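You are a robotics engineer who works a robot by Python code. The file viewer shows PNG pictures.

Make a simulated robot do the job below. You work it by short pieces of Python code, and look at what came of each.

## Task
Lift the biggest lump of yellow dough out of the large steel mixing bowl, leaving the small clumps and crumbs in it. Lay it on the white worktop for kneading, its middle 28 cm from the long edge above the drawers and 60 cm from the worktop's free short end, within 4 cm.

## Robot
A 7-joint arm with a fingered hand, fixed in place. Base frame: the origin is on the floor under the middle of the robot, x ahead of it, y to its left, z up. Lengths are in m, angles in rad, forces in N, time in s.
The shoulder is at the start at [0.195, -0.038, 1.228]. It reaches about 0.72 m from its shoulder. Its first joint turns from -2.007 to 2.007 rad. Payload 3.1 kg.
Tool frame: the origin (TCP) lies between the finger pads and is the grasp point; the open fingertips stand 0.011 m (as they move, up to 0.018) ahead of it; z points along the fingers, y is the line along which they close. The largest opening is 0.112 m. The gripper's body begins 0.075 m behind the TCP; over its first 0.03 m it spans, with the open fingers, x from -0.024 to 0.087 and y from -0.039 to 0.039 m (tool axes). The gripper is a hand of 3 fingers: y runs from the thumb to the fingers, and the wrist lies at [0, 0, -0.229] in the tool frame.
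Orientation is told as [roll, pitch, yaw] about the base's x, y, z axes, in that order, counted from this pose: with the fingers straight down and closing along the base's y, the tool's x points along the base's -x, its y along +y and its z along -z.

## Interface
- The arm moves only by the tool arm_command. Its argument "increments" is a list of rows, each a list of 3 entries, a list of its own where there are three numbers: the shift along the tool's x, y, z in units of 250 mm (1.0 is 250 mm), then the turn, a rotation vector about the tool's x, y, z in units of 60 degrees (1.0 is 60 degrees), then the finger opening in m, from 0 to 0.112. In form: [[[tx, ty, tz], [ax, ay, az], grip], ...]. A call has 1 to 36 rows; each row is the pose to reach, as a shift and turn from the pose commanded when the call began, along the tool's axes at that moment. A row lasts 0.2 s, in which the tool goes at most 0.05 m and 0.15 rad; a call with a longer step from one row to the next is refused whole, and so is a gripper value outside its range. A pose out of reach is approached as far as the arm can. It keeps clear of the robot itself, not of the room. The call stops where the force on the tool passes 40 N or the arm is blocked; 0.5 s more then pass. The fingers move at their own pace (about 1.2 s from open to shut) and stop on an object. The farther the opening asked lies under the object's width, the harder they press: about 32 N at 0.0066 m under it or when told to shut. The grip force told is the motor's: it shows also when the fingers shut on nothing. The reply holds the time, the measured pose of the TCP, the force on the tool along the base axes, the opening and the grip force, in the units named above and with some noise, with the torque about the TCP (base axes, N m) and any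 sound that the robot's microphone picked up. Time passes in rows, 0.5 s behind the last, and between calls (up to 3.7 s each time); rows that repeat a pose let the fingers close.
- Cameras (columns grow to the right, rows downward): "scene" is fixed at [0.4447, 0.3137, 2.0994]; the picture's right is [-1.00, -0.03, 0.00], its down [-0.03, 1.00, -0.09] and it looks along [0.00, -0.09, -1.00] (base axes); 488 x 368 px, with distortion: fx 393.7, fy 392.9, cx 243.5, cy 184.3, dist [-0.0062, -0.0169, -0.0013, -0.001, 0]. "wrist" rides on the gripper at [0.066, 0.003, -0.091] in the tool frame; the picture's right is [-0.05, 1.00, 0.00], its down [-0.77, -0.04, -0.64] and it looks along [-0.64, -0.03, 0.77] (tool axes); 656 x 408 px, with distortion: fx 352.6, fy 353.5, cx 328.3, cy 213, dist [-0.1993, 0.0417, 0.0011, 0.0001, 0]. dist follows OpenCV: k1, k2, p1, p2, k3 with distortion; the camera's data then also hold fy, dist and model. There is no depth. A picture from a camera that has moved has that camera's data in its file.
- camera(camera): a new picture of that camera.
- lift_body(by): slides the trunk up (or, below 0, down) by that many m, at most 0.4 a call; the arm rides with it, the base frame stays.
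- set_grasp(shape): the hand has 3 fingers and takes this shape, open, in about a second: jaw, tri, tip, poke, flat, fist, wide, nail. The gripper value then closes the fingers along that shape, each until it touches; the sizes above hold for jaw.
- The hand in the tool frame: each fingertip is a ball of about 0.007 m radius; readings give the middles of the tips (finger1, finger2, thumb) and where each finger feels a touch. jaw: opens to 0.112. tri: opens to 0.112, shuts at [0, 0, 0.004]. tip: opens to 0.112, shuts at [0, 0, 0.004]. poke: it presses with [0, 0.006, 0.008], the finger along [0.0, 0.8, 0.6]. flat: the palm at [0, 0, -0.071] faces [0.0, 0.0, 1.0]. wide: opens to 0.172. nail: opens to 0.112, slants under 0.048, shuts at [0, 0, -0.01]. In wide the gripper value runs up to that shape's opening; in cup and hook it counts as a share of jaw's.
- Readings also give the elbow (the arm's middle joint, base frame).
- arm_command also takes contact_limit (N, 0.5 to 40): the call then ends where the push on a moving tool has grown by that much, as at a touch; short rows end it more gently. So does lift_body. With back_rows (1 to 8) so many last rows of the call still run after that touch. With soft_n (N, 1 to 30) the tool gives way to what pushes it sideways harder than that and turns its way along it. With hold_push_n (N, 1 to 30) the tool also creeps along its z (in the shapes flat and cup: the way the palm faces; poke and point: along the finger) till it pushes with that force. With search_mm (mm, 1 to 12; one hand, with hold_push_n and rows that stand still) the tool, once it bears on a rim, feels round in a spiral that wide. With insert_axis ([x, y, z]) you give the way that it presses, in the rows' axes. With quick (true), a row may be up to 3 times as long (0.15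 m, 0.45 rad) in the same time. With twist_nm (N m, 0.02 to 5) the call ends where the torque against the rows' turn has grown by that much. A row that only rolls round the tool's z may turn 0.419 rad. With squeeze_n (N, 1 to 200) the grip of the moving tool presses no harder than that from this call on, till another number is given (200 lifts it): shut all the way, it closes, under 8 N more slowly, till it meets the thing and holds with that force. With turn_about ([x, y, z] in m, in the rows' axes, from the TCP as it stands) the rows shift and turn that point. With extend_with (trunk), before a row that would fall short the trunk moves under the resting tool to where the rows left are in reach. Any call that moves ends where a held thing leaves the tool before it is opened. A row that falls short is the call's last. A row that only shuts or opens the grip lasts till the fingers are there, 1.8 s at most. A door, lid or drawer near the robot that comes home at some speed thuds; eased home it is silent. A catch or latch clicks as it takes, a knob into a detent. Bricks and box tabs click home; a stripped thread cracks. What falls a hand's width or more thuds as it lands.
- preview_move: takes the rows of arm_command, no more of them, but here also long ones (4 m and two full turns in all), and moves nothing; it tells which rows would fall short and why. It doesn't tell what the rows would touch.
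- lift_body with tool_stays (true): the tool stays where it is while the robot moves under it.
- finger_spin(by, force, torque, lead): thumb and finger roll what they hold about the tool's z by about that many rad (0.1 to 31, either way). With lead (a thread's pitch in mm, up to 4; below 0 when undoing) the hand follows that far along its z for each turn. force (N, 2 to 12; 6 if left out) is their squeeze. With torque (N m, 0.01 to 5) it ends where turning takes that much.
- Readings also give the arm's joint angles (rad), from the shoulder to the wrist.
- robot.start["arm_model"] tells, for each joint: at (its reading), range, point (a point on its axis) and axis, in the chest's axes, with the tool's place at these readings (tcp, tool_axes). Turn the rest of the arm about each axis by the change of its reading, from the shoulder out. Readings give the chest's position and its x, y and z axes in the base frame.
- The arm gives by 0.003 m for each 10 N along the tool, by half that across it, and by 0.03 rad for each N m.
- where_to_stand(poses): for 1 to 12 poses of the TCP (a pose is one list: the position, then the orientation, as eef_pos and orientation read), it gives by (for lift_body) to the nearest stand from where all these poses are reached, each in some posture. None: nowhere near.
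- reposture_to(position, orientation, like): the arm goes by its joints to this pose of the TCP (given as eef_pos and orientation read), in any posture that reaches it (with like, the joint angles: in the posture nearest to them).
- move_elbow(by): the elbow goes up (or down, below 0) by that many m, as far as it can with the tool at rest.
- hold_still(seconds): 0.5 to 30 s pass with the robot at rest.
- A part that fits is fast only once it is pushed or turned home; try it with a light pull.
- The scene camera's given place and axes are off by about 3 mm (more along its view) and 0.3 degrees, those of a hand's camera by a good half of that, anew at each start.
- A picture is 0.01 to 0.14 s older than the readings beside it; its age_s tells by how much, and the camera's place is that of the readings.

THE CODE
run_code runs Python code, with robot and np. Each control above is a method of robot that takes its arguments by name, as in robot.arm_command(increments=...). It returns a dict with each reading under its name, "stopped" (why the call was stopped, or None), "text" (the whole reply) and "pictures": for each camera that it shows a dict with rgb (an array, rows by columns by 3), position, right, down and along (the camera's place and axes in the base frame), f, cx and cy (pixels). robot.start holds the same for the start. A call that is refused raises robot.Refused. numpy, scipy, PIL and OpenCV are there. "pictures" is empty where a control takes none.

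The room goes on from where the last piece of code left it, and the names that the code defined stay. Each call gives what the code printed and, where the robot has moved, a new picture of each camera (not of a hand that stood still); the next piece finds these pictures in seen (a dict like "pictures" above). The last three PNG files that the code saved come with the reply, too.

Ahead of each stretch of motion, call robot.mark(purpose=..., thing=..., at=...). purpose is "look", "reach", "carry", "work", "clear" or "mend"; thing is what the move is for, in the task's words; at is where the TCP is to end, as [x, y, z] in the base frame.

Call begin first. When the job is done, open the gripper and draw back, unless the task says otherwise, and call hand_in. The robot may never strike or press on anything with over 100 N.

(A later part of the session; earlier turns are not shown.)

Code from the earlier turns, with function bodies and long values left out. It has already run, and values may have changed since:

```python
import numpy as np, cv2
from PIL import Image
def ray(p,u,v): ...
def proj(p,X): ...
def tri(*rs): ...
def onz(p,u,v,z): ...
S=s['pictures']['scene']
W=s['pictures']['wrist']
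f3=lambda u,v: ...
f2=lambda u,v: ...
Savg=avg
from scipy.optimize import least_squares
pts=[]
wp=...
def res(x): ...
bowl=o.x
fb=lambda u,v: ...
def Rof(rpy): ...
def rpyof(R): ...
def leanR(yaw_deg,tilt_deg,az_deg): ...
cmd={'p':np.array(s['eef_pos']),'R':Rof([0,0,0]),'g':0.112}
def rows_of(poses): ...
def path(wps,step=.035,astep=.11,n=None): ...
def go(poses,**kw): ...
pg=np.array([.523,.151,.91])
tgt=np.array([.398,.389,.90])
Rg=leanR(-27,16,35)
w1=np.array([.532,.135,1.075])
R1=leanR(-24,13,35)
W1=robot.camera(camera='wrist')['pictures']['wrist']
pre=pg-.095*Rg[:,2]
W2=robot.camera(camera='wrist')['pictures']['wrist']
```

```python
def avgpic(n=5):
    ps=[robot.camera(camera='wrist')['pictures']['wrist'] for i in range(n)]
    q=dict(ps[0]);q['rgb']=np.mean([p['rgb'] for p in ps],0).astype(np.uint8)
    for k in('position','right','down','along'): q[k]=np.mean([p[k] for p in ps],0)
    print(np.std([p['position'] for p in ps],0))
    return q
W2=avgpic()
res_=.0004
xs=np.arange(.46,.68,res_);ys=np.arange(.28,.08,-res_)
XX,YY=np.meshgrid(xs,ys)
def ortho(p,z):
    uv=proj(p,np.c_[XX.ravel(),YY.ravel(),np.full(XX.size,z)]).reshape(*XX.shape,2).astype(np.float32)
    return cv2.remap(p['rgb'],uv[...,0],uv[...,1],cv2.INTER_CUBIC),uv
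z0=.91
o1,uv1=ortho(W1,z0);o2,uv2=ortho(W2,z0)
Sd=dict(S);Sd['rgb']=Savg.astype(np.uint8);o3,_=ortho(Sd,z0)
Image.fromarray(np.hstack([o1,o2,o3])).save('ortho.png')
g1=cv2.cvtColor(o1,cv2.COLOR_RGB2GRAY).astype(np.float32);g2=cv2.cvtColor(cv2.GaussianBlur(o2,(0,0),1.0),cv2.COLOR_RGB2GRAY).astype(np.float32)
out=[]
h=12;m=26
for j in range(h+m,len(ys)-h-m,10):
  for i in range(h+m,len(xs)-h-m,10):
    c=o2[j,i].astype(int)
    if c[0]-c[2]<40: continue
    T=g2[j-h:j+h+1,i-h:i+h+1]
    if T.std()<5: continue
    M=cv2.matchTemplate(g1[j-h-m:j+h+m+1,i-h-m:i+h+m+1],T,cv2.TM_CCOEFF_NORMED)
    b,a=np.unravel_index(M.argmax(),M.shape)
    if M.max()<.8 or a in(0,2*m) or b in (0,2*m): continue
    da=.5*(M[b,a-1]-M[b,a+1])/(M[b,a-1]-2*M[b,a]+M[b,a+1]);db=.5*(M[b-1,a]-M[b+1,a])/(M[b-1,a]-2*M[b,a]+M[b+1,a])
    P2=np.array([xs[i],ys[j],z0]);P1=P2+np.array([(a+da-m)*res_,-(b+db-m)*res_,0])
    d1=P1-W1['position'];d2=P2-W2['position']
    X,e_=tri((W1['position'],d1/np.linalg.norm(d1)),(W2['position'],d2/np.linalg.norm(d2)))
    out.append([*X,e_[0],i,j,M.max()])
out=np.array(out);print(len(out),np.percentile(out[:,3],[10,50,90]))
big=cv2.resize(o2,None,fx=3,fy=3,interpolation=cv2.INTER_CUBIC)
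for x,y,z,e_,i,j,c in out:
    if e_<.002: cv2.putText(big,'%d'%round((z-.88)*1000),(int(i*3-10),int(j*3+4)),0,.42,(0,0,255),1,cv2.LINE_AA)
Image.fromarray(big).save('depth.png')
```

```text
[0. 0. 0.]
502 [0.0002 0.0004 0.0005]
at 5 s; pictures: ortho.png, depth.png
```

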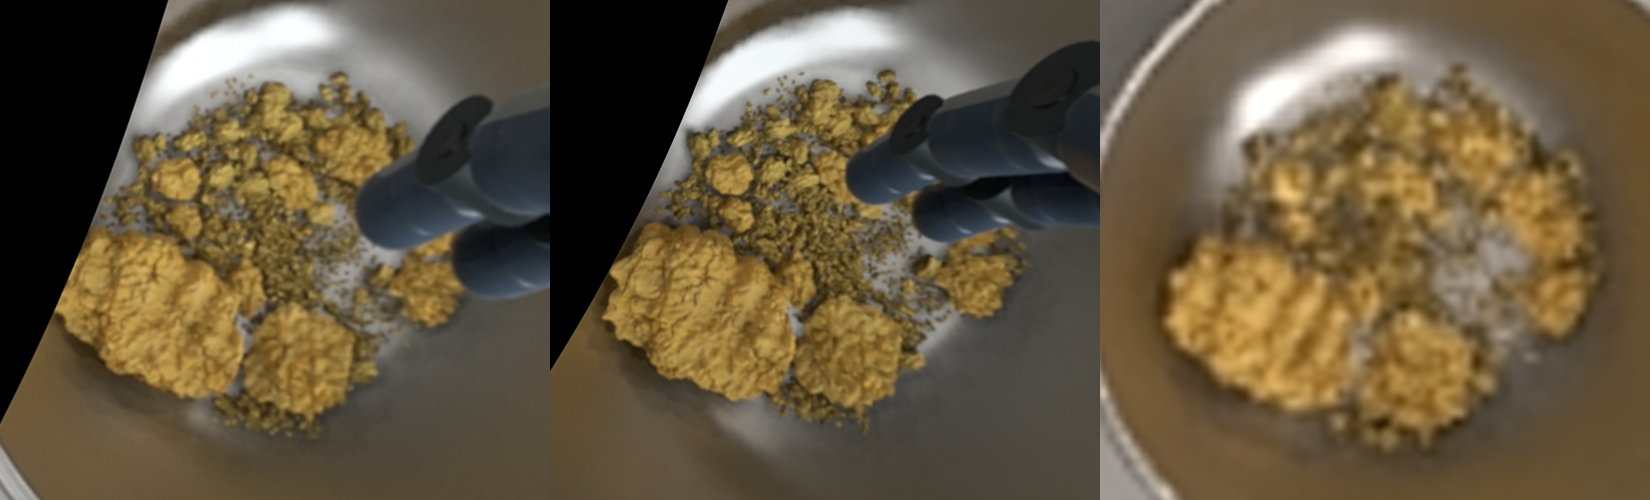

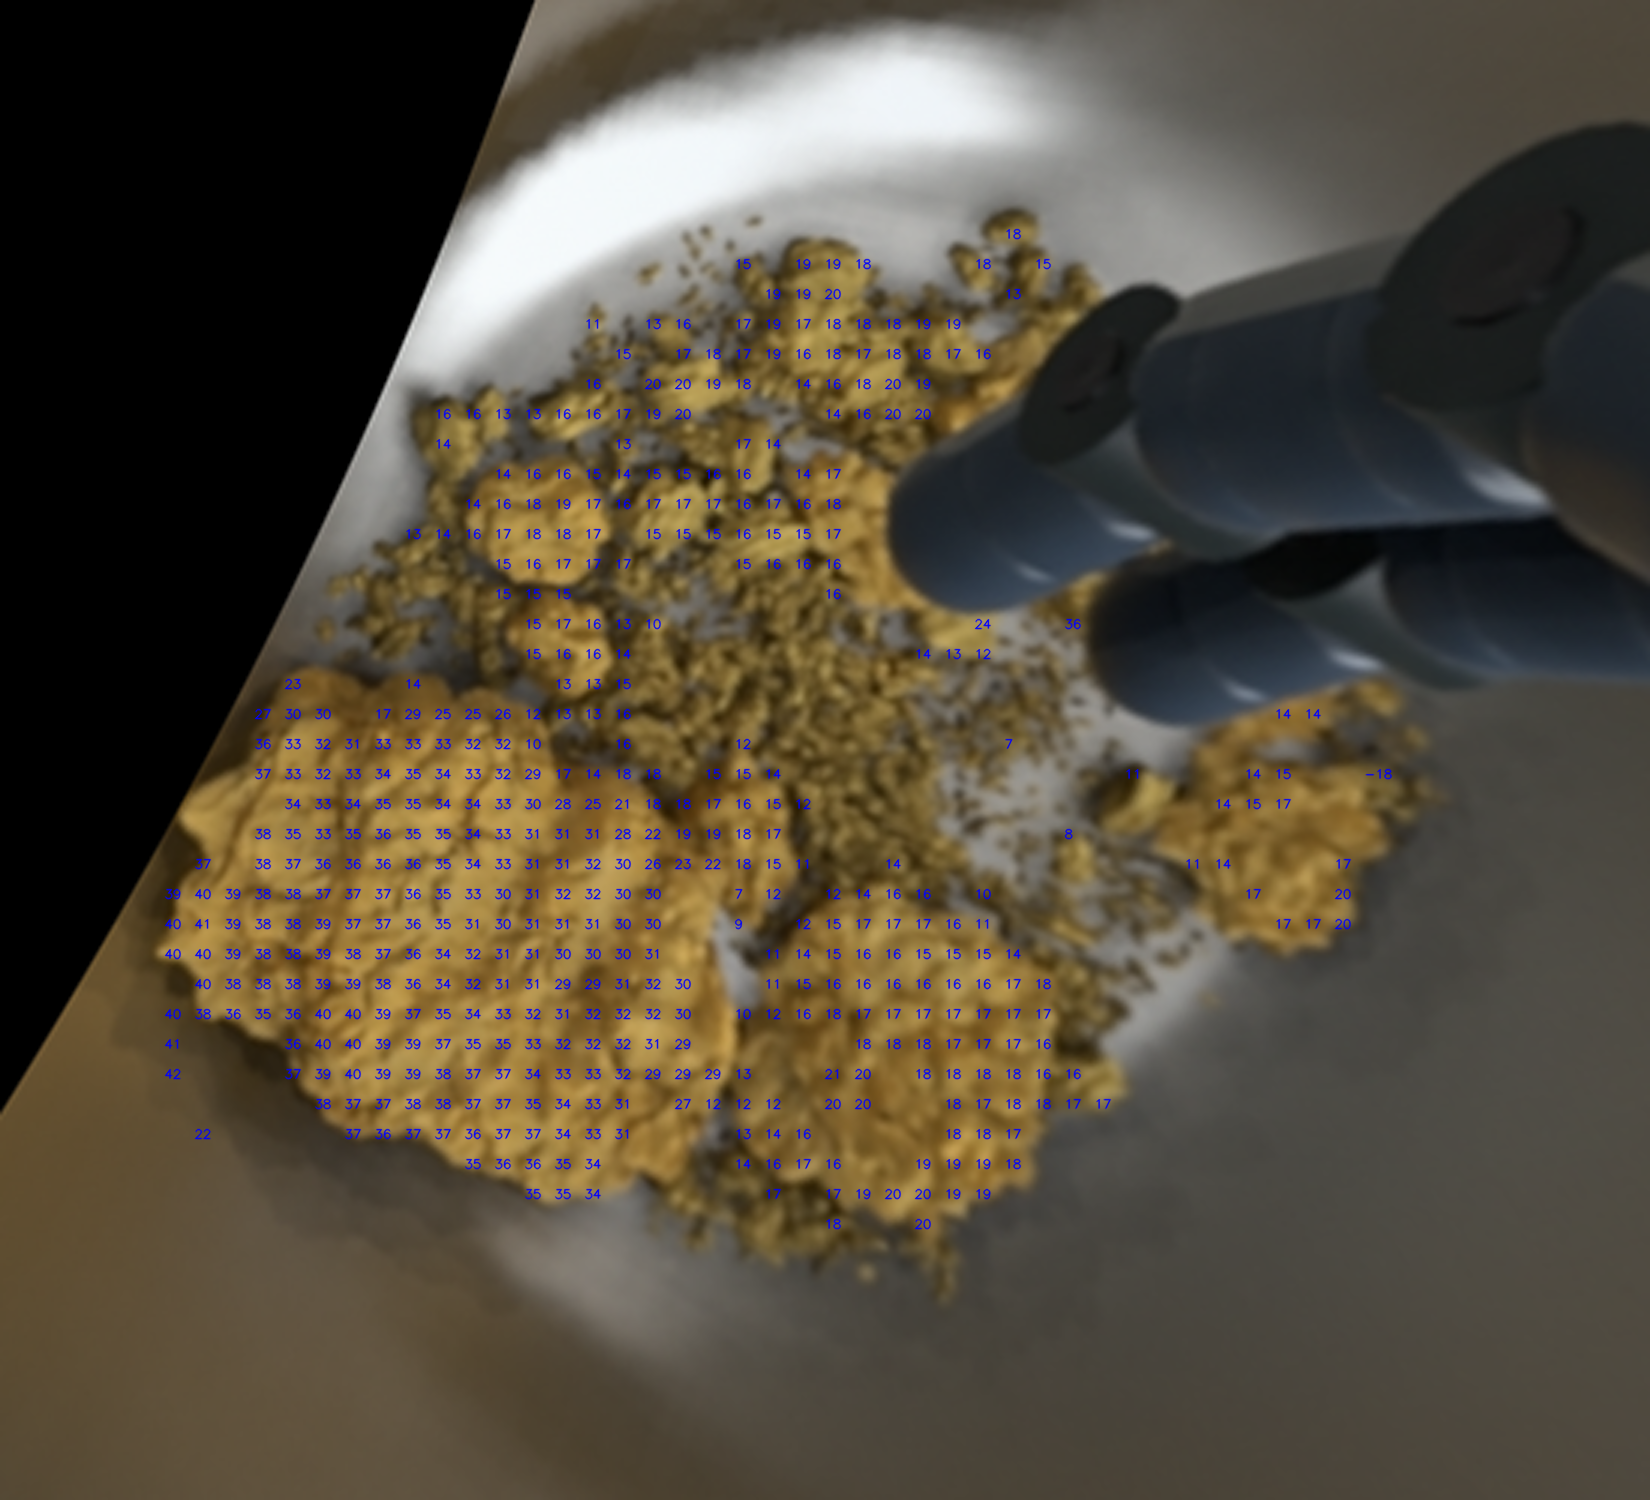

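```python
wp1=[(573,10),(540,90),(522,170),(522,250),(540,340),(580,425),(650,510),(740,570),(850,605),(950,612),(1230,505),(1300,425)]
wp2=[(340,10),(308,100),(294,200),(300,300),(420,575),(500,660),(620,738),(750,783),(870,797),(1180,745),(1290,680)]
def res(x):
    r=[]
    for u,v in pts[::3]:
        P=onz(S,u,v,x[2]);r.append((np.hypot(*(P[:2]-x[:2]))-x[3])*.5)
    for p,l in((W,wp),(W1,wp1),(W2,wp2)):
      for uv in l:
        P=onz(p,*f2(*uv),x[2]);r.append(np.hypot(*(P[:2]-x[:2]))-x[3])
    return r
o=least_squares(res,bowl,loss='soft_l1',f_scale=.002);print(o.x,np.round(o.fun[24:],4))
bowl2=o.x
sil=[(110,540),(130,450),(200,345),(300,225),(400,160),(500,122),(600,112),(700,103),(780,97)]
for z in np.arange(.88,.99,.01):
    print(round(z,2),np.round([np.hypot(*(onz(W,460+(u+.5)/5-.5,70+(v+.5)/5-.5,z)[:2]-bowl2[:2])) for u,v in sil],3))
# scrap on the scraper, all views
print(tri(ray(S,*f3(516,336)),ray(W1,*f2(593,506))),tri(ray(W,*f2(786,434)),ray(W1,*f2(593,506))))
Image.fromarray(W2['rgb'][0:190,260:470]).resize((210*6,190*6),Image.LANCZOS).save('w2.png')
```

```text
[0.58   0.1844 0.9784 0.131 ] [ 0.0016  0.0017  0.0003 -0.0003 -0.0006  0.002   0.0017 -0.0012 -0.002
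  0.0016  0.0021  0.0025  0.0021  0.0009 -0.0001 -0.0004 -0.0013 -0.0019
 -0.0024 -0.0019 -0.0018 -0.0022 -0.002   0.     -0.0015  0.0001  0.0003
 -0.0001 -0.0009 -0.0007  0.0014  0.0024  0.0011 -0.0016  0.0007 -0.0009]
0.88 [0.09  0.085 0.078 0.082 0.086 0.093 0.101 0.117 0.133]
0.89 [0.093 0.09  0.085 0.089 0.093 0.097 0.103 0.116 0.131]
0.9 [0.096 0.096 0.092 0.096 0.099 0.102 0.105 0.116 0.129]
0.91 [0.1   0.101 0.099 0.104 0.105 0.107 0.108 0.116 0.127]
0.92 [0.105 0.108 0.106 0.111 0.112 0.112 0.112 0.118 0.127]
0.93 [0.11  0.114 0.114 0.118 0.118 0.118 0.116 0.12  0.127]
0.94 [0.115 0.12  0.121 0.125 0.125 0.124 0.121 0.123 0.128]
0.95 [0.121 0.127 0.128 0.133 0.132 0.13  0.126 0.126 0.13 ]
0.96 [0.127 0.134 0.136 0.14  0.139 0.136 0.131 0.13  0.132]
0.97 [0.134 0.141 0.143 0.147 0.146 0.143 0.137 0.135 0.136]
0.98 [0.14  0.148 0.15  0.155 0.153 0.149 0.143 0.14  0.139]
(array([ 0.6832, -0.0289,  0.8733]), [0.00011098405029471365, 0.00011098405029482631]) (array([ 0.6762, -0.022 ,  0.8824]), [0.0010988578349146758, 0.0010988578349146996])
at 5 s; pictures: w2.png
```

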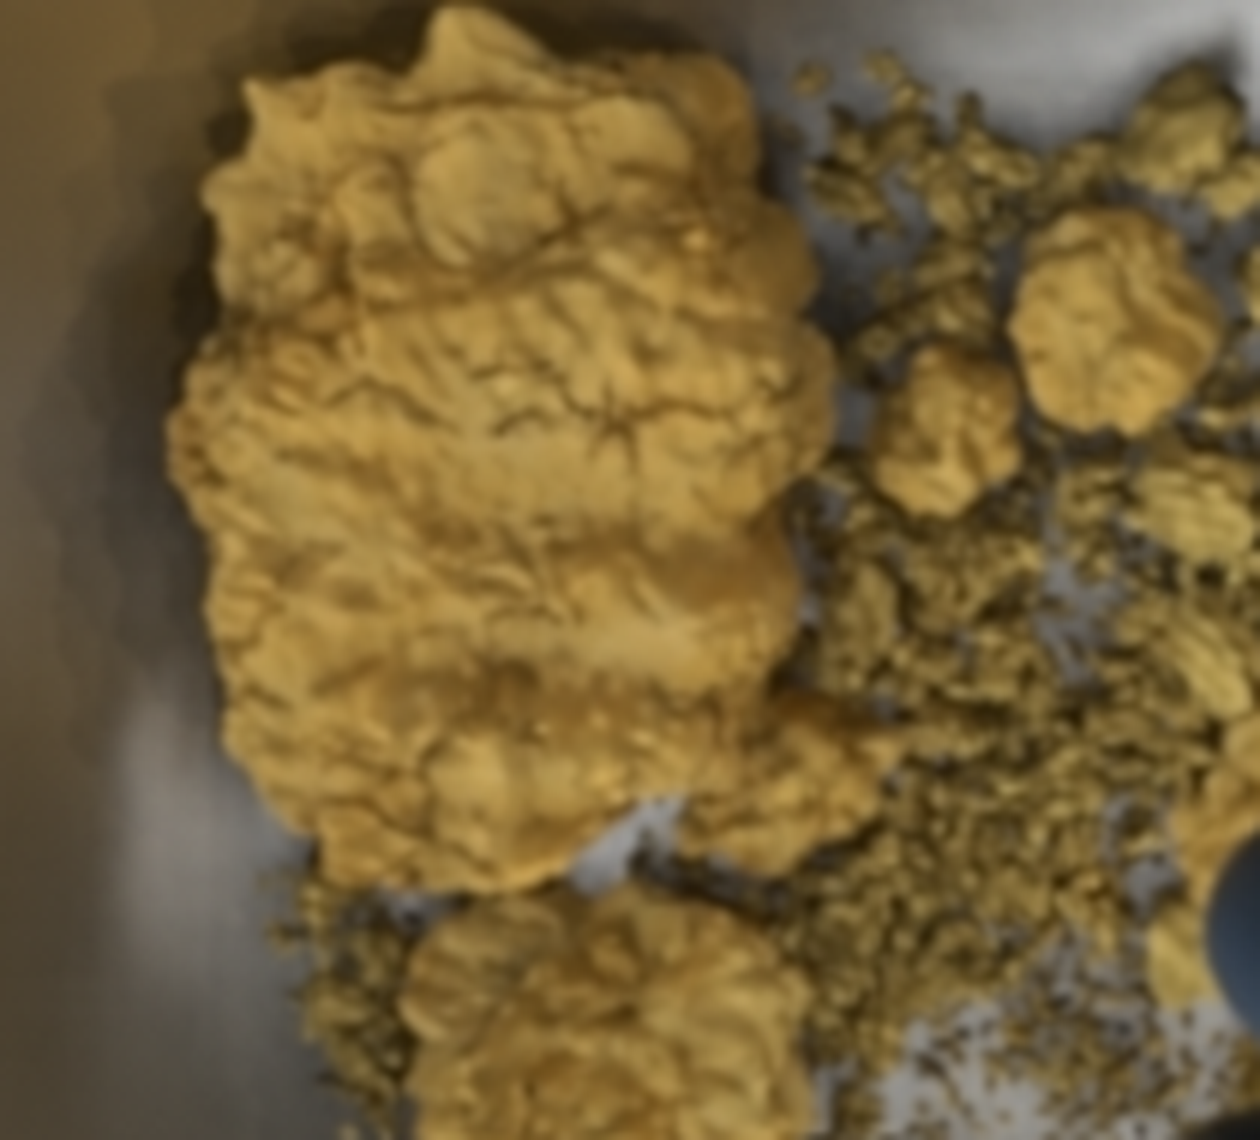

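```python
f6=lambda u,v:(260+(u+.5)/6-.5,(v+.5)/6-.5)
ol=[(460,10,.917),(250,85,.918),(205,195,.917),(220,310,.914),(168,440,.915),(208,540,.914),(208,620,.914),(225,740,.912),(320,860,.908),(480,890,.906),(660,795,.906),(770,690,.904),(800,590,.903),(785,500,.903),(835,400,.904),(805,310,.903),(815,250,.903),(760,150,.904),(720,60,.905),(570,90,.912)]
OL=np.array([onz(W2,*f6(u,v),z) for u,v,z in ol])
M_=cv2.moments(OL[:,:2].astype(np.float32)*1000);cen=np.array([M_['m10'],M_['m01']])/M_['m00']/1000;print('centroid',cen)
sel=np.array([cv2.pointPolygonTest((OL[:,:2]*1000).astype(np.float32),(float(x*1000),float(y*1000)),True)>6 for x,y in out[:,:2]])
A_=np.c_[out[sel,:2]-cen,np.ones(sel.sum())];pl=np.linalg.lstsq(A_,out[sel,2],rcond=None)[0];print('top plane',pl)
Rg=leanR(-16,14,36)
th=onz(W2,*f6(208,570),.911);fi=onz(W2,*f6(805,430),.902)
print(th,fi,np.linalg.norm(th-fi),np.degrees(np.arctan2(*(fi-th)[:2])))
pg=(th+fi)/2-.004*Rg[:,2];print('pg',pg)
print(np.round((OL-pg)@Rg*1000,1))
cl=onz(W2,*f6(945,430),.894);print('clump',(cl-pg)@Rg,'centroid',(np.r_[cen,.905]-pg)@Rg)
for q in [(0,-.042,.004),(0,-.036,.004),(.01,.042,.004),(-.01,.042,.004),(.087,.02,-.075),(.087,-.02,-.075),(.087,.039,-.075)]:
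    X=pg+Rg@q;print(q,X,round(np.hypot(*(X[:2]-bowl2[:2])),4))
```

```text
centroid [0.5217 0.1557]
top plane [-0.1927 -0.1245  0.9141]
[0.5172 0.1278 0.911 ] [0.5304 0.1822 0.902 ] 0.05673556392761258 13.68129801442475
pg [0.5246 0.1556 0.9104]
[[ 43.1   6.2  -1.4]
 [ 41.1 -12.2   0.9]
 [ 33.  -18.5   1.9]
 [ 22.7 -20.3   3.7]
 [ 12.6 -28.    2.7]
 [  2.8 -26.9   2. ]
 [ -4.5 -29.    1.3]
 [-16.9 -30.9   1.8]
 [-31.9 -25.4   2.6]
 [-37.7 -10.2   0.7]
 [-30.    9.2  -1.9]
 [-21.8  21.2  -0.9]
 [-13.2  25.5   0.6]
 [ -4.8  25.5   1.9]
 [  3.7  31.2   1. ]
 [ 11.5  30.    3.5]
 [ 16.5  31.7   3.9]
 [ 25.8  28.5   4.9]
 [ 33.9  26.5   5.5]
 [ 34.6  13.6   1. ]]
clump [-0.0031  0.0416  0.0082] centroid [0.0019 0.0004 0.0058]
(0, -0.042, 0.004) [0.513  0.1152 0.9145] 0.0963
(0, -0.036, 0.004) [0.5145 0.1209 0.9134] 0.0912
(0.01, 0.042, 0.004) [0.5251 0.1977 0.9   ] 0.0565
(-0.01, 0.042, 0.004) [0.544 0.192 0.897] 0.0368
(0.087, 0.02, -0.075) [0.462  0.2101 0.9923] 0.1208
(0.087, -0.02, -0.075) [0.4518 0.1722 0.9999] 0.1288
(0.087, 0.039, -0.075) [0.4669 0.2281 0.9887] 0.1213
at 5 s; pictures: none, as the robot has not moved
```

```python
off=np.array([0,-.002,.0022])
p3=pg-.028*Rg[:,2]
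r3=go(path([(p3-off,Rg,.070)],step=.02),contact_limit=None) if False else go(path([(p3-off,Rg,.070)],step=.02))
W3=avgpic(3)
im=cv2.resize(W3['rgb'],None,fx=2,fy=2,interpolation=cv2.INTER_CUBIC)
for X in OL:
    u,v=proj(W3,X)[0];cv2.circle(im,(int(u*2),int(v*2)),3,(255,0,0),-1)
Rm=Rof(r3['orientation']);pm=np.array(r3['eef_pos'])
for t in r3['fingertips']:
    for dz,c in((0,(0,255,0)),(.028,(0,255,255))):
        X=pm+Rm@(np.array(t)+[0,0,dz]);u,v=proj(W3,X)[0];rr=.007*352.6/np.linalg.norm(X-W3['position'])
        cv2.circle(im,(int(u*2),int(v*2)),int(rr*2),c,1)
Image.fromarray(im).save('w2.png');print(pm-p3,rpyof(Rg))
```

```text
clock: 6.8
eef_pos: [0.5291, 0.1605, 0.9337]
orientation: [-0.197, 0.151, -0.3]
ft_force: [0.2, -0.1, -0.8]
ft_torque: [0.0, 0.0, 0.01]
grip_width: 0.0682
grip_force: 0.0
shape: jaw
fingertips: [[0.0101, 0.0426, 0.0041], [-0.01, 0.0414, 0.0038], [-0.0006, -0.0426, 0.003]]
joint angles: [-0.305, -0.068, 1.187, 1.227, -0.075, 0.967, -0.864]
elbow: [0.4089, 0.1254, 1.3023]
joints allow a turn about the tool's z of: [4.014, -2.094]
trunk travel left (down, up): [-0.825, 0.165]
chest position: [0.0038, 0.0028, 1.2484]
chest axes: [[1.0, 0.0, -0.0022], [0.0, 1.0, -0.0021], [0.0022, 0.0021, 1.0]]
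[0. 0. 0.]
[-0.0009  0.0009 -0.0038] [-0.194   0.1495 -0.2938]
at 7 s; pictures: scene, wrist, w2.png
```

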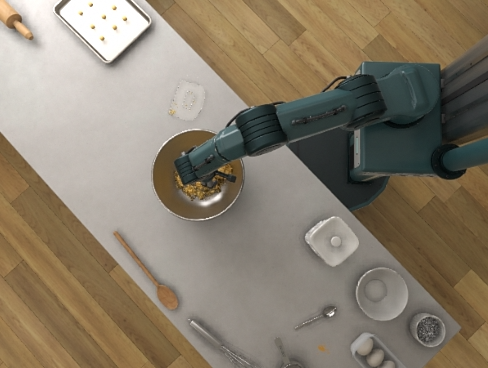

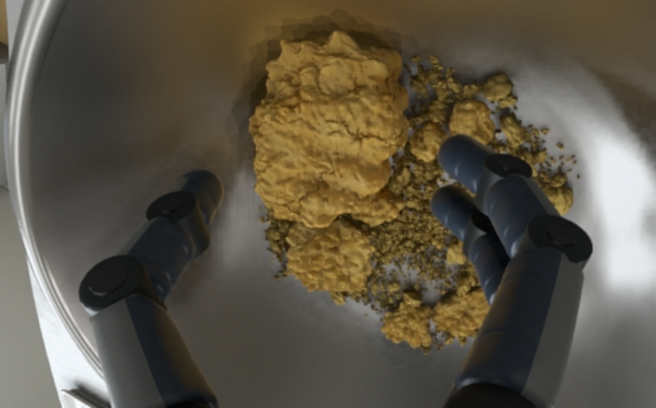

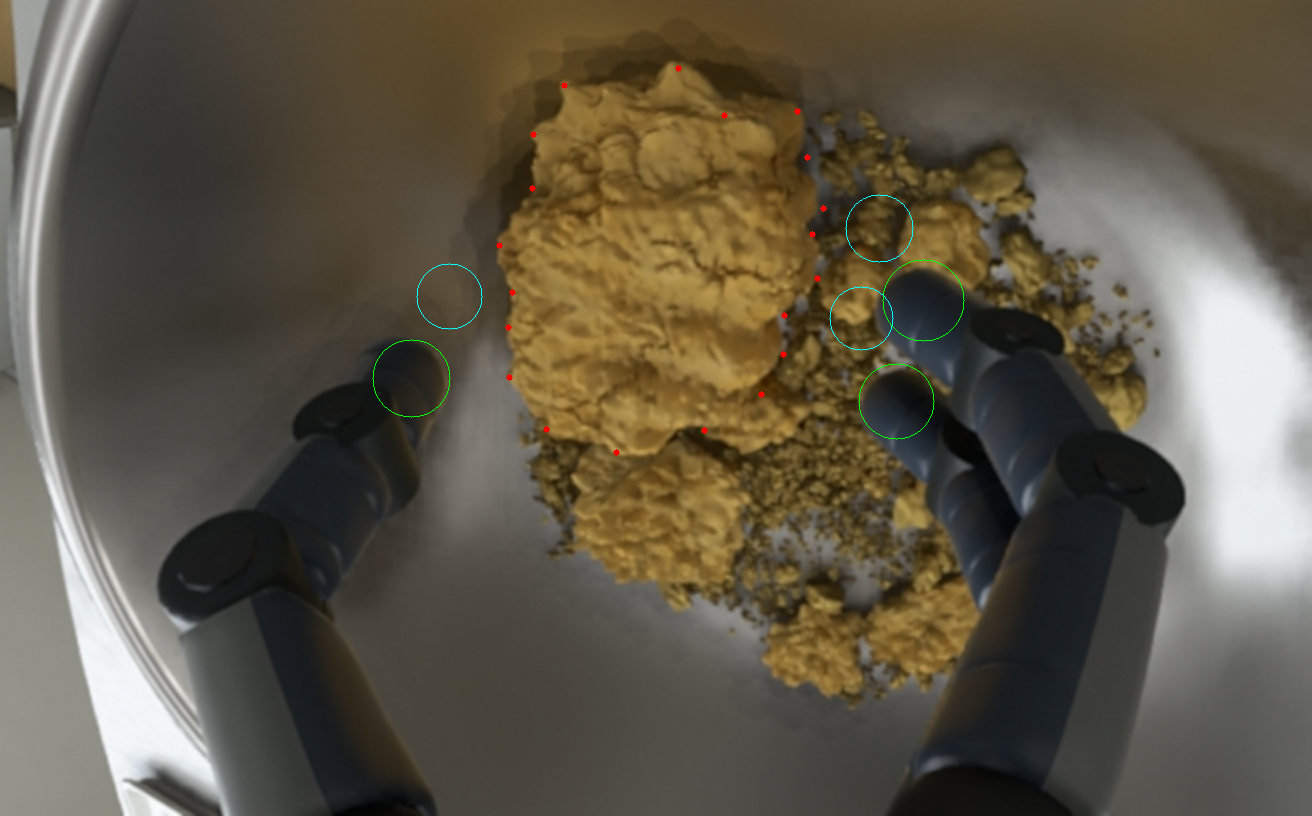

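```python
print(W3['position'],pm+Rm@np.array([.066,.003,-.091]))
res_=.00025
xs=np.arange(.47,.585,res_);ys=np.arange(.23,.105,-res_)
XX,YY=np.meshgrid(xs,ys)
z0=.903
oa,_=ortho(W2,z0);ob,_=ortho(W3,z0)
g1=cv2.cvtColor(oa,cv2.COLOR_RGB2GRAY).astype(np.float32);g2=cv2.cvtColor(cv2.GaussianBlur(ob,(0,0),1.3),cv2.COLOR_RGB2GRAY).astype(np.float32)
out2=[];h=11;m=26
for j in range(h+m,len(ys)-h-m,11):
  for i in range(h+m,len(xs)-h-m,11):
    c=ob[j,i].astype(int)
    if c[0]-c[2]<40: continue
    T=g2[j-h:j+h+1,i-h:i+h+1]
    if T.std()<3: continue
    M=cv2.matchTemplate(g1[j-h-m:j+h+m+1,i-h-m:i+h+m+1],T,cv2.TM_CCOEFF_NORMED)
    b,a=np.unravel_index(M.argmax(),M.shape)
    if M.max()<.8 or a in(0,2*m) or b in (0,2*m): continue
    da=.5*(M[b,a-1]-M[b,a+1])/(M[b,a-1]-2*M[b,a]+M[b,a+1]);db=.5*(M[b-1,a]-M[b+1,a])/(M[b-1,a]-2*M[b,a]+M[b+1,a])
    P2=np.array([xs[i],ys[j],z0]);P1=P2+np.array([(a+da-m)*res_,-(b+db-m)*res_,0])
    d1=P1-W2['position'];d2=P2-W3['position']
    X,e_=tri((W2['position'],d1/np.linalg.norm(d1)),(W3['position'],d2/np.linalg.norm(d2)))
    out2.append([*X,e_[0],i,j,M.max()])
out2=np.array(out2);print(len(out2),np.percentile(out2[:,3],[10,50,90]))
big=cv2.resize(ob,None,fx=3,fy=3,interpolation=cv2.INTER_CUBIC)
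for x,y,z,e_,i,j,c in out2:
    if e_<.0012: cv2.putText(big,'%d'%round((z-.88)*1000),(int(i*3-10),int(j*3+4)),0,.45,(0,0,255),1,cv2.LINE_AA)
Image.fromarray(big).save('depth.png')
Image.fromarray(W3['rgb'][10:250,200:500]).resize((300*5,240*5),Image.LANCZOS).save('w2.png')
```

```text
[0.4858 0.1954 1.033 ] [0.4856 0.1957 1.0313]
755 [0.     0.0001 0.0003]
at 7 s; pictures: depth.png, w2.png
```

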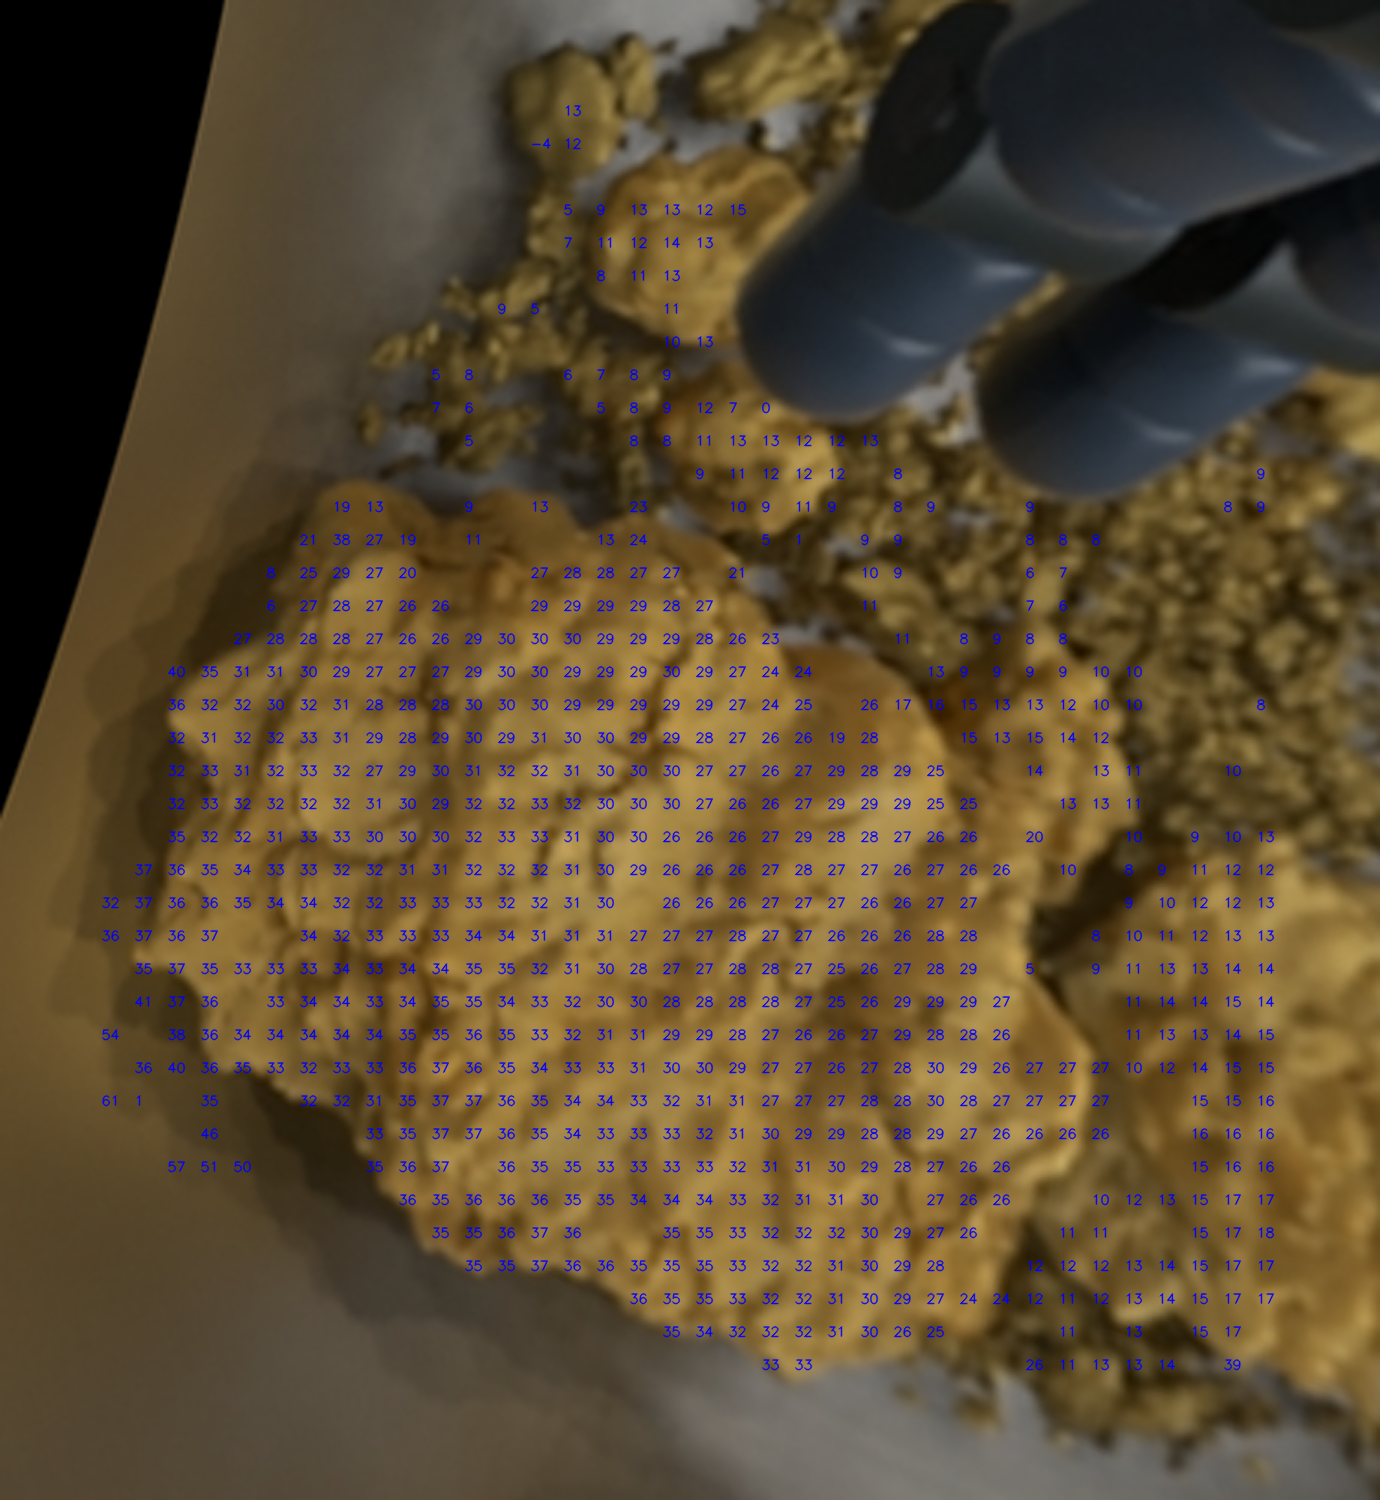

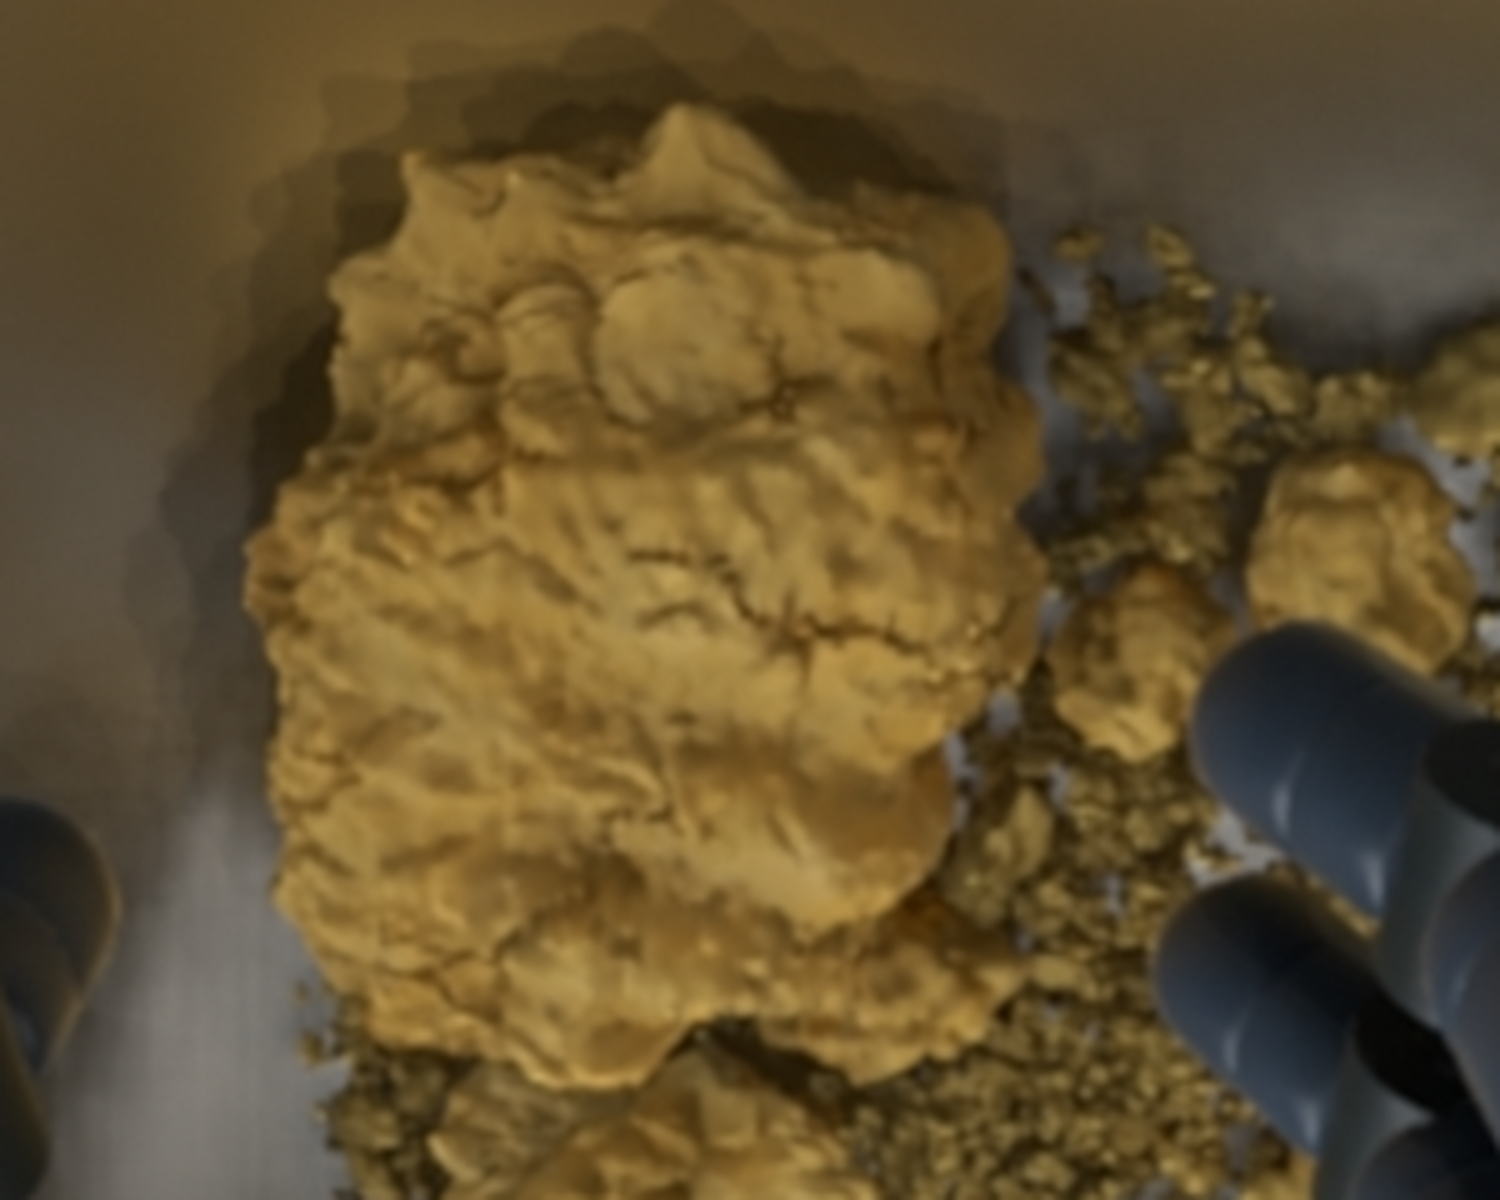

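```python
yaw=-9
cam_az=180+yaw   # camera side
tv=9*np.array([np.cos(np.radians(yaw)),np.sin(np.radians(yaw))])+6.5*np.array([-np.sin(np.radians(yaw)),np.cos(np.radians(yaw))])
Rg=leanR(yaw,np.linalg.norm(tv),np.degrees(np.arctan2(tv[1],tv[0])))
pg=np.array([.5228,.1568,.9052])+.004*Rg[:,1]-.004*Rg[:,2]
for q in [(0,-.0425,.004),(0,-.036,.004),(.01,.0425,.004),(-.01,.0425,.004),(.01,.035,.004),(-.01,.035,.004),(.087,.02,-.075),(.087,.039,-.075)]:
    X=pg+Rg@q;print(q,X,round(np.hypot(*(X[:2]-bowl2[:2])),4))
off=np.array([-.0007,-.0012,0.])
robot.mark(purpose='reach',thing='biggest lump of yellow dough',at=pg.tolist())
r4=go(path([(pg-.013*Rg[:,2]-off,Rg,.070),(pg-off,Rg,.070)],step=.008,astep=.06),contact_limit=3)
print(pg)
W4=robot.camera(camera='wrist')['pictures']['wrist']
Image.fromarray(W4['rgb']).resize((656*2,408*2),Image.LANCZOS).save('w2.png')
```

```text
(0, -0.0425, 0.004) [0.5172 0.119  0.9095] 0.0907
(0, -0.036, 0.004) [0.5181 0.1254 0.9088] 0.0855
(0.01, 0.0425, 0.004) [0.5199 0.2041 0.9015] 0.0633
(-0.01, 0.0425, 0.004) [0.5394 0.2009 0.8984] 0.0439
(0.01, 0.035, 0.004) [0.5188 0.1968 0.9024] 0.0625
(-0.01, 0.035, 0.004) [0.5383 0.1935 0.8992] 0.0428
(0.087, 0.02, -0.075) [0.4551 0.2015 0.9936] 0.1261
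(0.087, 0.039, -0.075) [0.4579 0.2201 0.9915] 0.1272
clock: 9.0
eef_pos: [0.5228, 0.161, 0.9119]
orientation: [-0.117, 0.16, -0.167]
ft_force: [0.1, -0.4, 0.3]
ft_torque: [-0.01, -0.01, 0.01]
grip_width: 0.0683
grip_force: 0.1
shape: jaw
fingertips: [[0.0101, 0.0426, 0.0041], [-0.01, 0.0414, 0.0038], [0.0, -0.042, 0.0042]]
touch: [-, -, [0.0044, -0.0467, 0.011]]
joint angles: [-0.276, -0.091, 1.206, 1.3, -0.024, 0.829, -1.028]
elbow: [0.4117, 0.1198, 1.3018]
joints allow a turn about the tool's z of: [4.189, -2.094]
trunk travel left (down, up): [-0.825, 0.165]
chest position: [0.0037, 0.0029, 1.2484]
chest axes: [[1.0, 0.0, -0.0021], [0.0, 1.0, -0.0022], [0.0021, 0.0022, 1.0]]
stopped in row 6: the force on the tool changed by as much as was asked; the commanded pose now lies on the row's line, as far along as the tool got
[0.5241 0.1611 0.9087]
at 9 s; pictures: scene, wrist, w2.png
```

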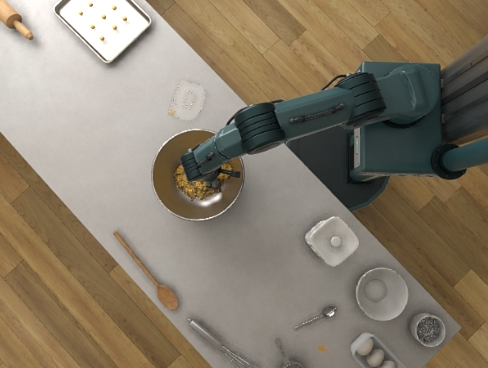

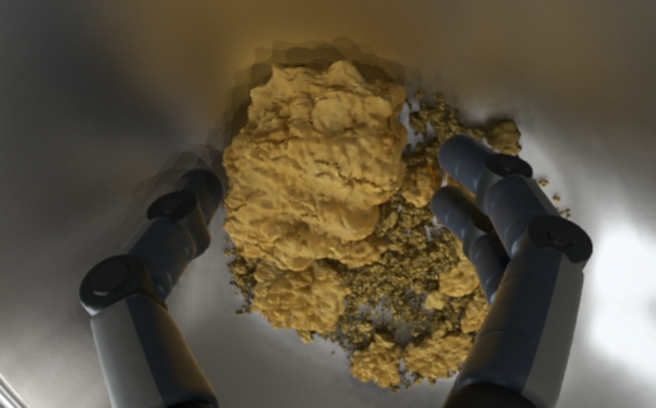

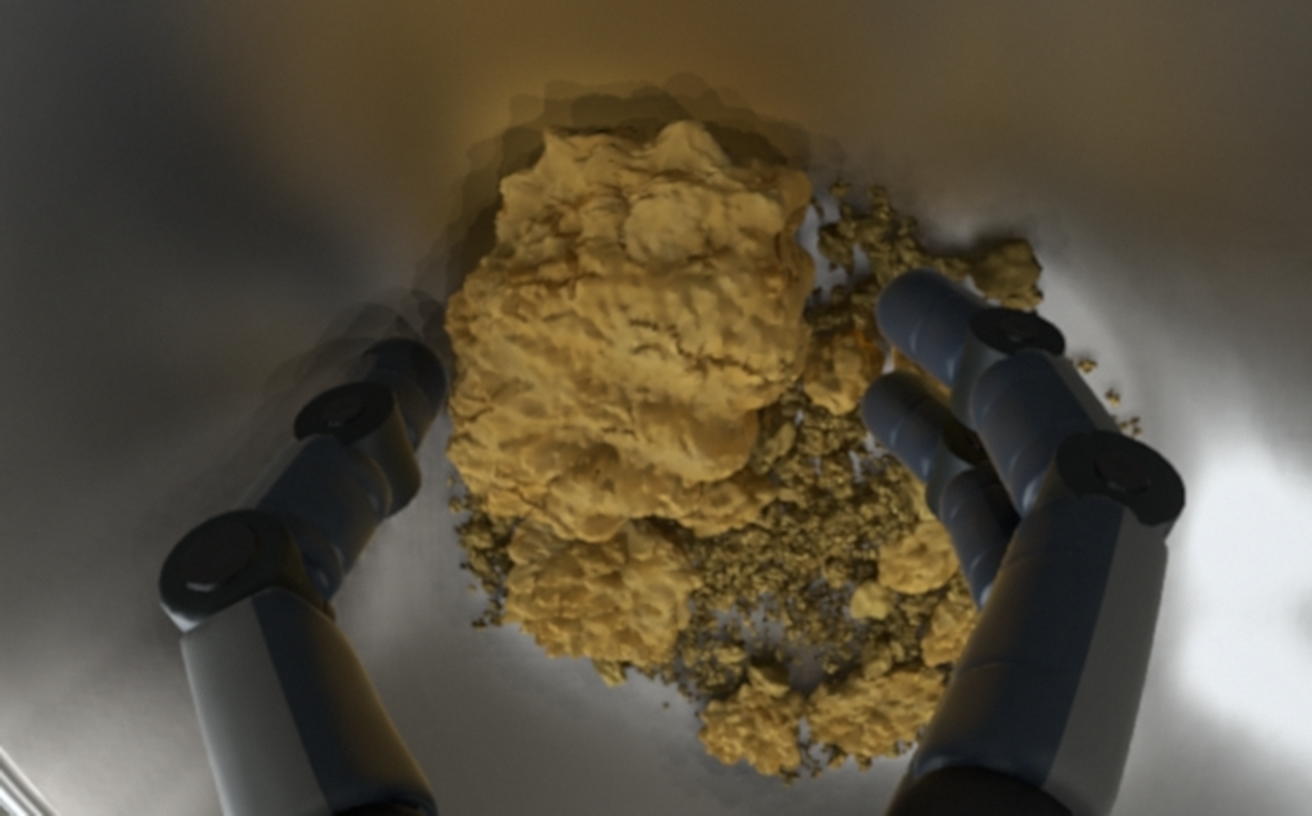

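```python
cmd['R']=Rg.copy();cmd['p']=np.array(r4['eef_pos'])-off
b=cmd['p'].copy();zt=Rg[:,2]
robot.mark(purpose='reach',thing='biggest lump of yellow dough',at=(b+.003*zt).tolist())
r5=go([(b+.0005*zt,Rg,.064),(b+.002*zt,Rg,.058),(b+.003*zt,Rg,.05),(b+.003*zt,Rg,0),(b+.003*zt,Rg,0)],squeeze_n=9)
W5=robot.camera(camera='wrist')['pictures']['wrist']
Image.fromarray(W5['rgb']).resize((656*2,408*2),Image.LANCZOS).save('w2.png')
```

```text
clock: 11.4
eef_pos: [0.524, 0.1606, 0.9092]
orientation: [-0.114, 0.161, -0.168]
ft_force: [0.3, 0.8, 2.2]
mean force: [0.53, 0.08, 1.52]
ft_torque: [-0.02, 0.02, -0.03]
grip_width: 0.0288
grip_force: 9.3
shape: jaw
fingertips: [[0.0095, 0.0202, 0.0033], [-0.0095, 0.0197, 0.0031], [-0.0003, -0.0184, 0.0015]]
joint angles: [-0.274, -0.091, 1.215, 1.299, -0.024, 0.824, -1.03]
elbow: [0.412, 0.1184, 1.2984]
joints allow a turn about the tool's z of: [4.189, -2.094]
trunk travel left (down, up): [-0.825, 0.165]
chest position: [0.0036, 0.0028, 1.2484]
chest axes: [[1.0, 0.0, -0.002], [0.0, 1.0, -0.0021], [0.002, 0.0021, 1.0]]
at 12 s; pictures: scene, wrist, w2.png
```

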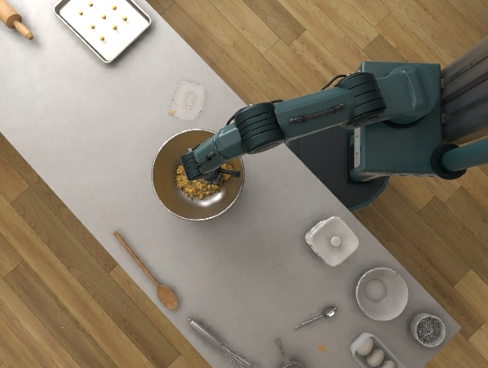

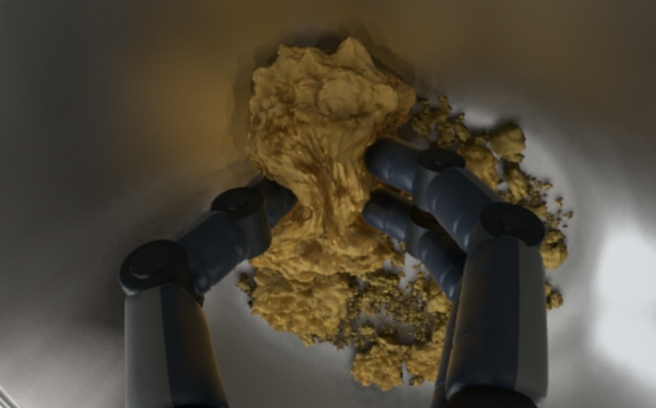

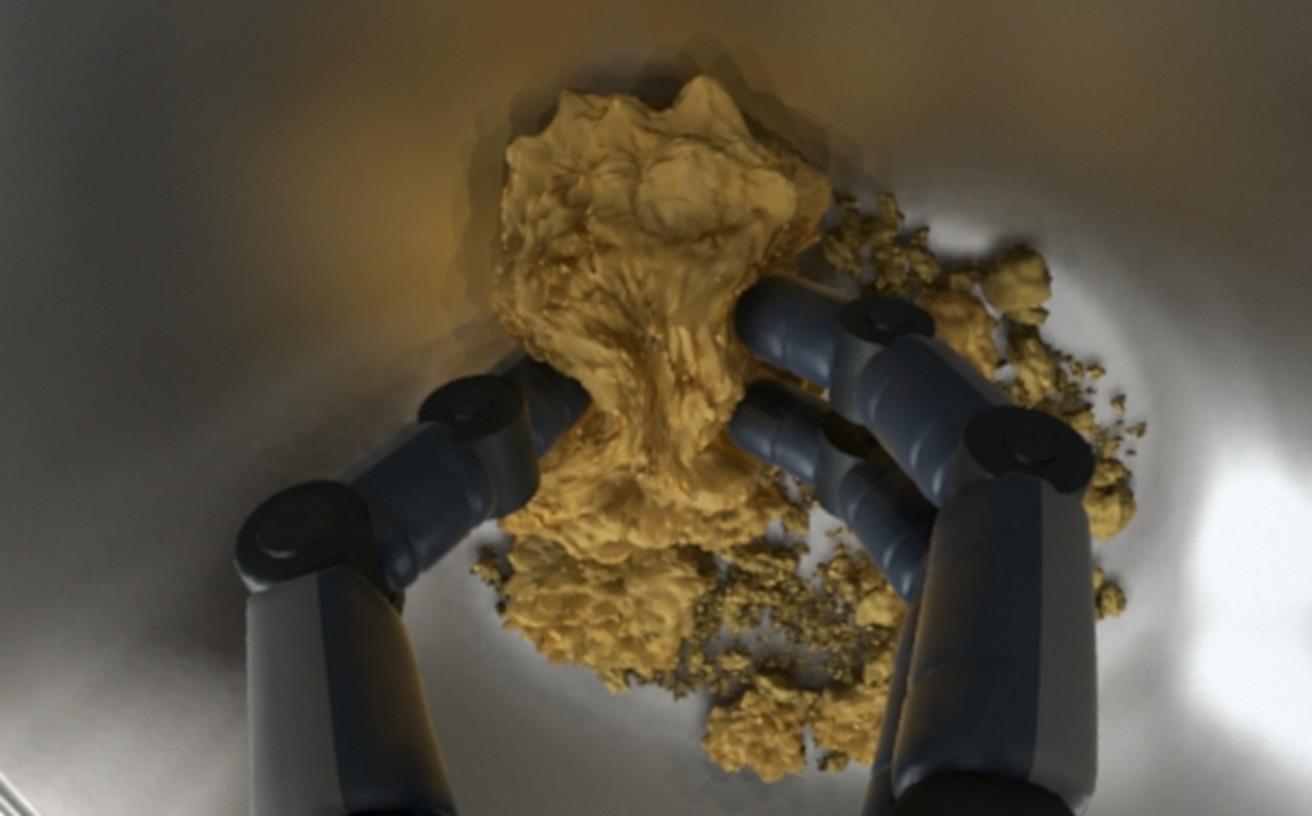

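```python
q=robot.camera(camera='wrist');print(q['text']);print(q.keys())
Wq=q['pictures']['wrist']
Image.fromarray(Wq['rgb'][10:330,180:500]).resize((320*4,320*4),Image.LANCZOS).save('w2.png')
print(np.abs(Wq['rgb'].astype(int)-W5['rgb']).mean())
```

```text
taken
dict_keys(['stopped', 'text', 'taken', 'pictures'])
11.429995117965886
at 15 s; pictures: w2.png
```

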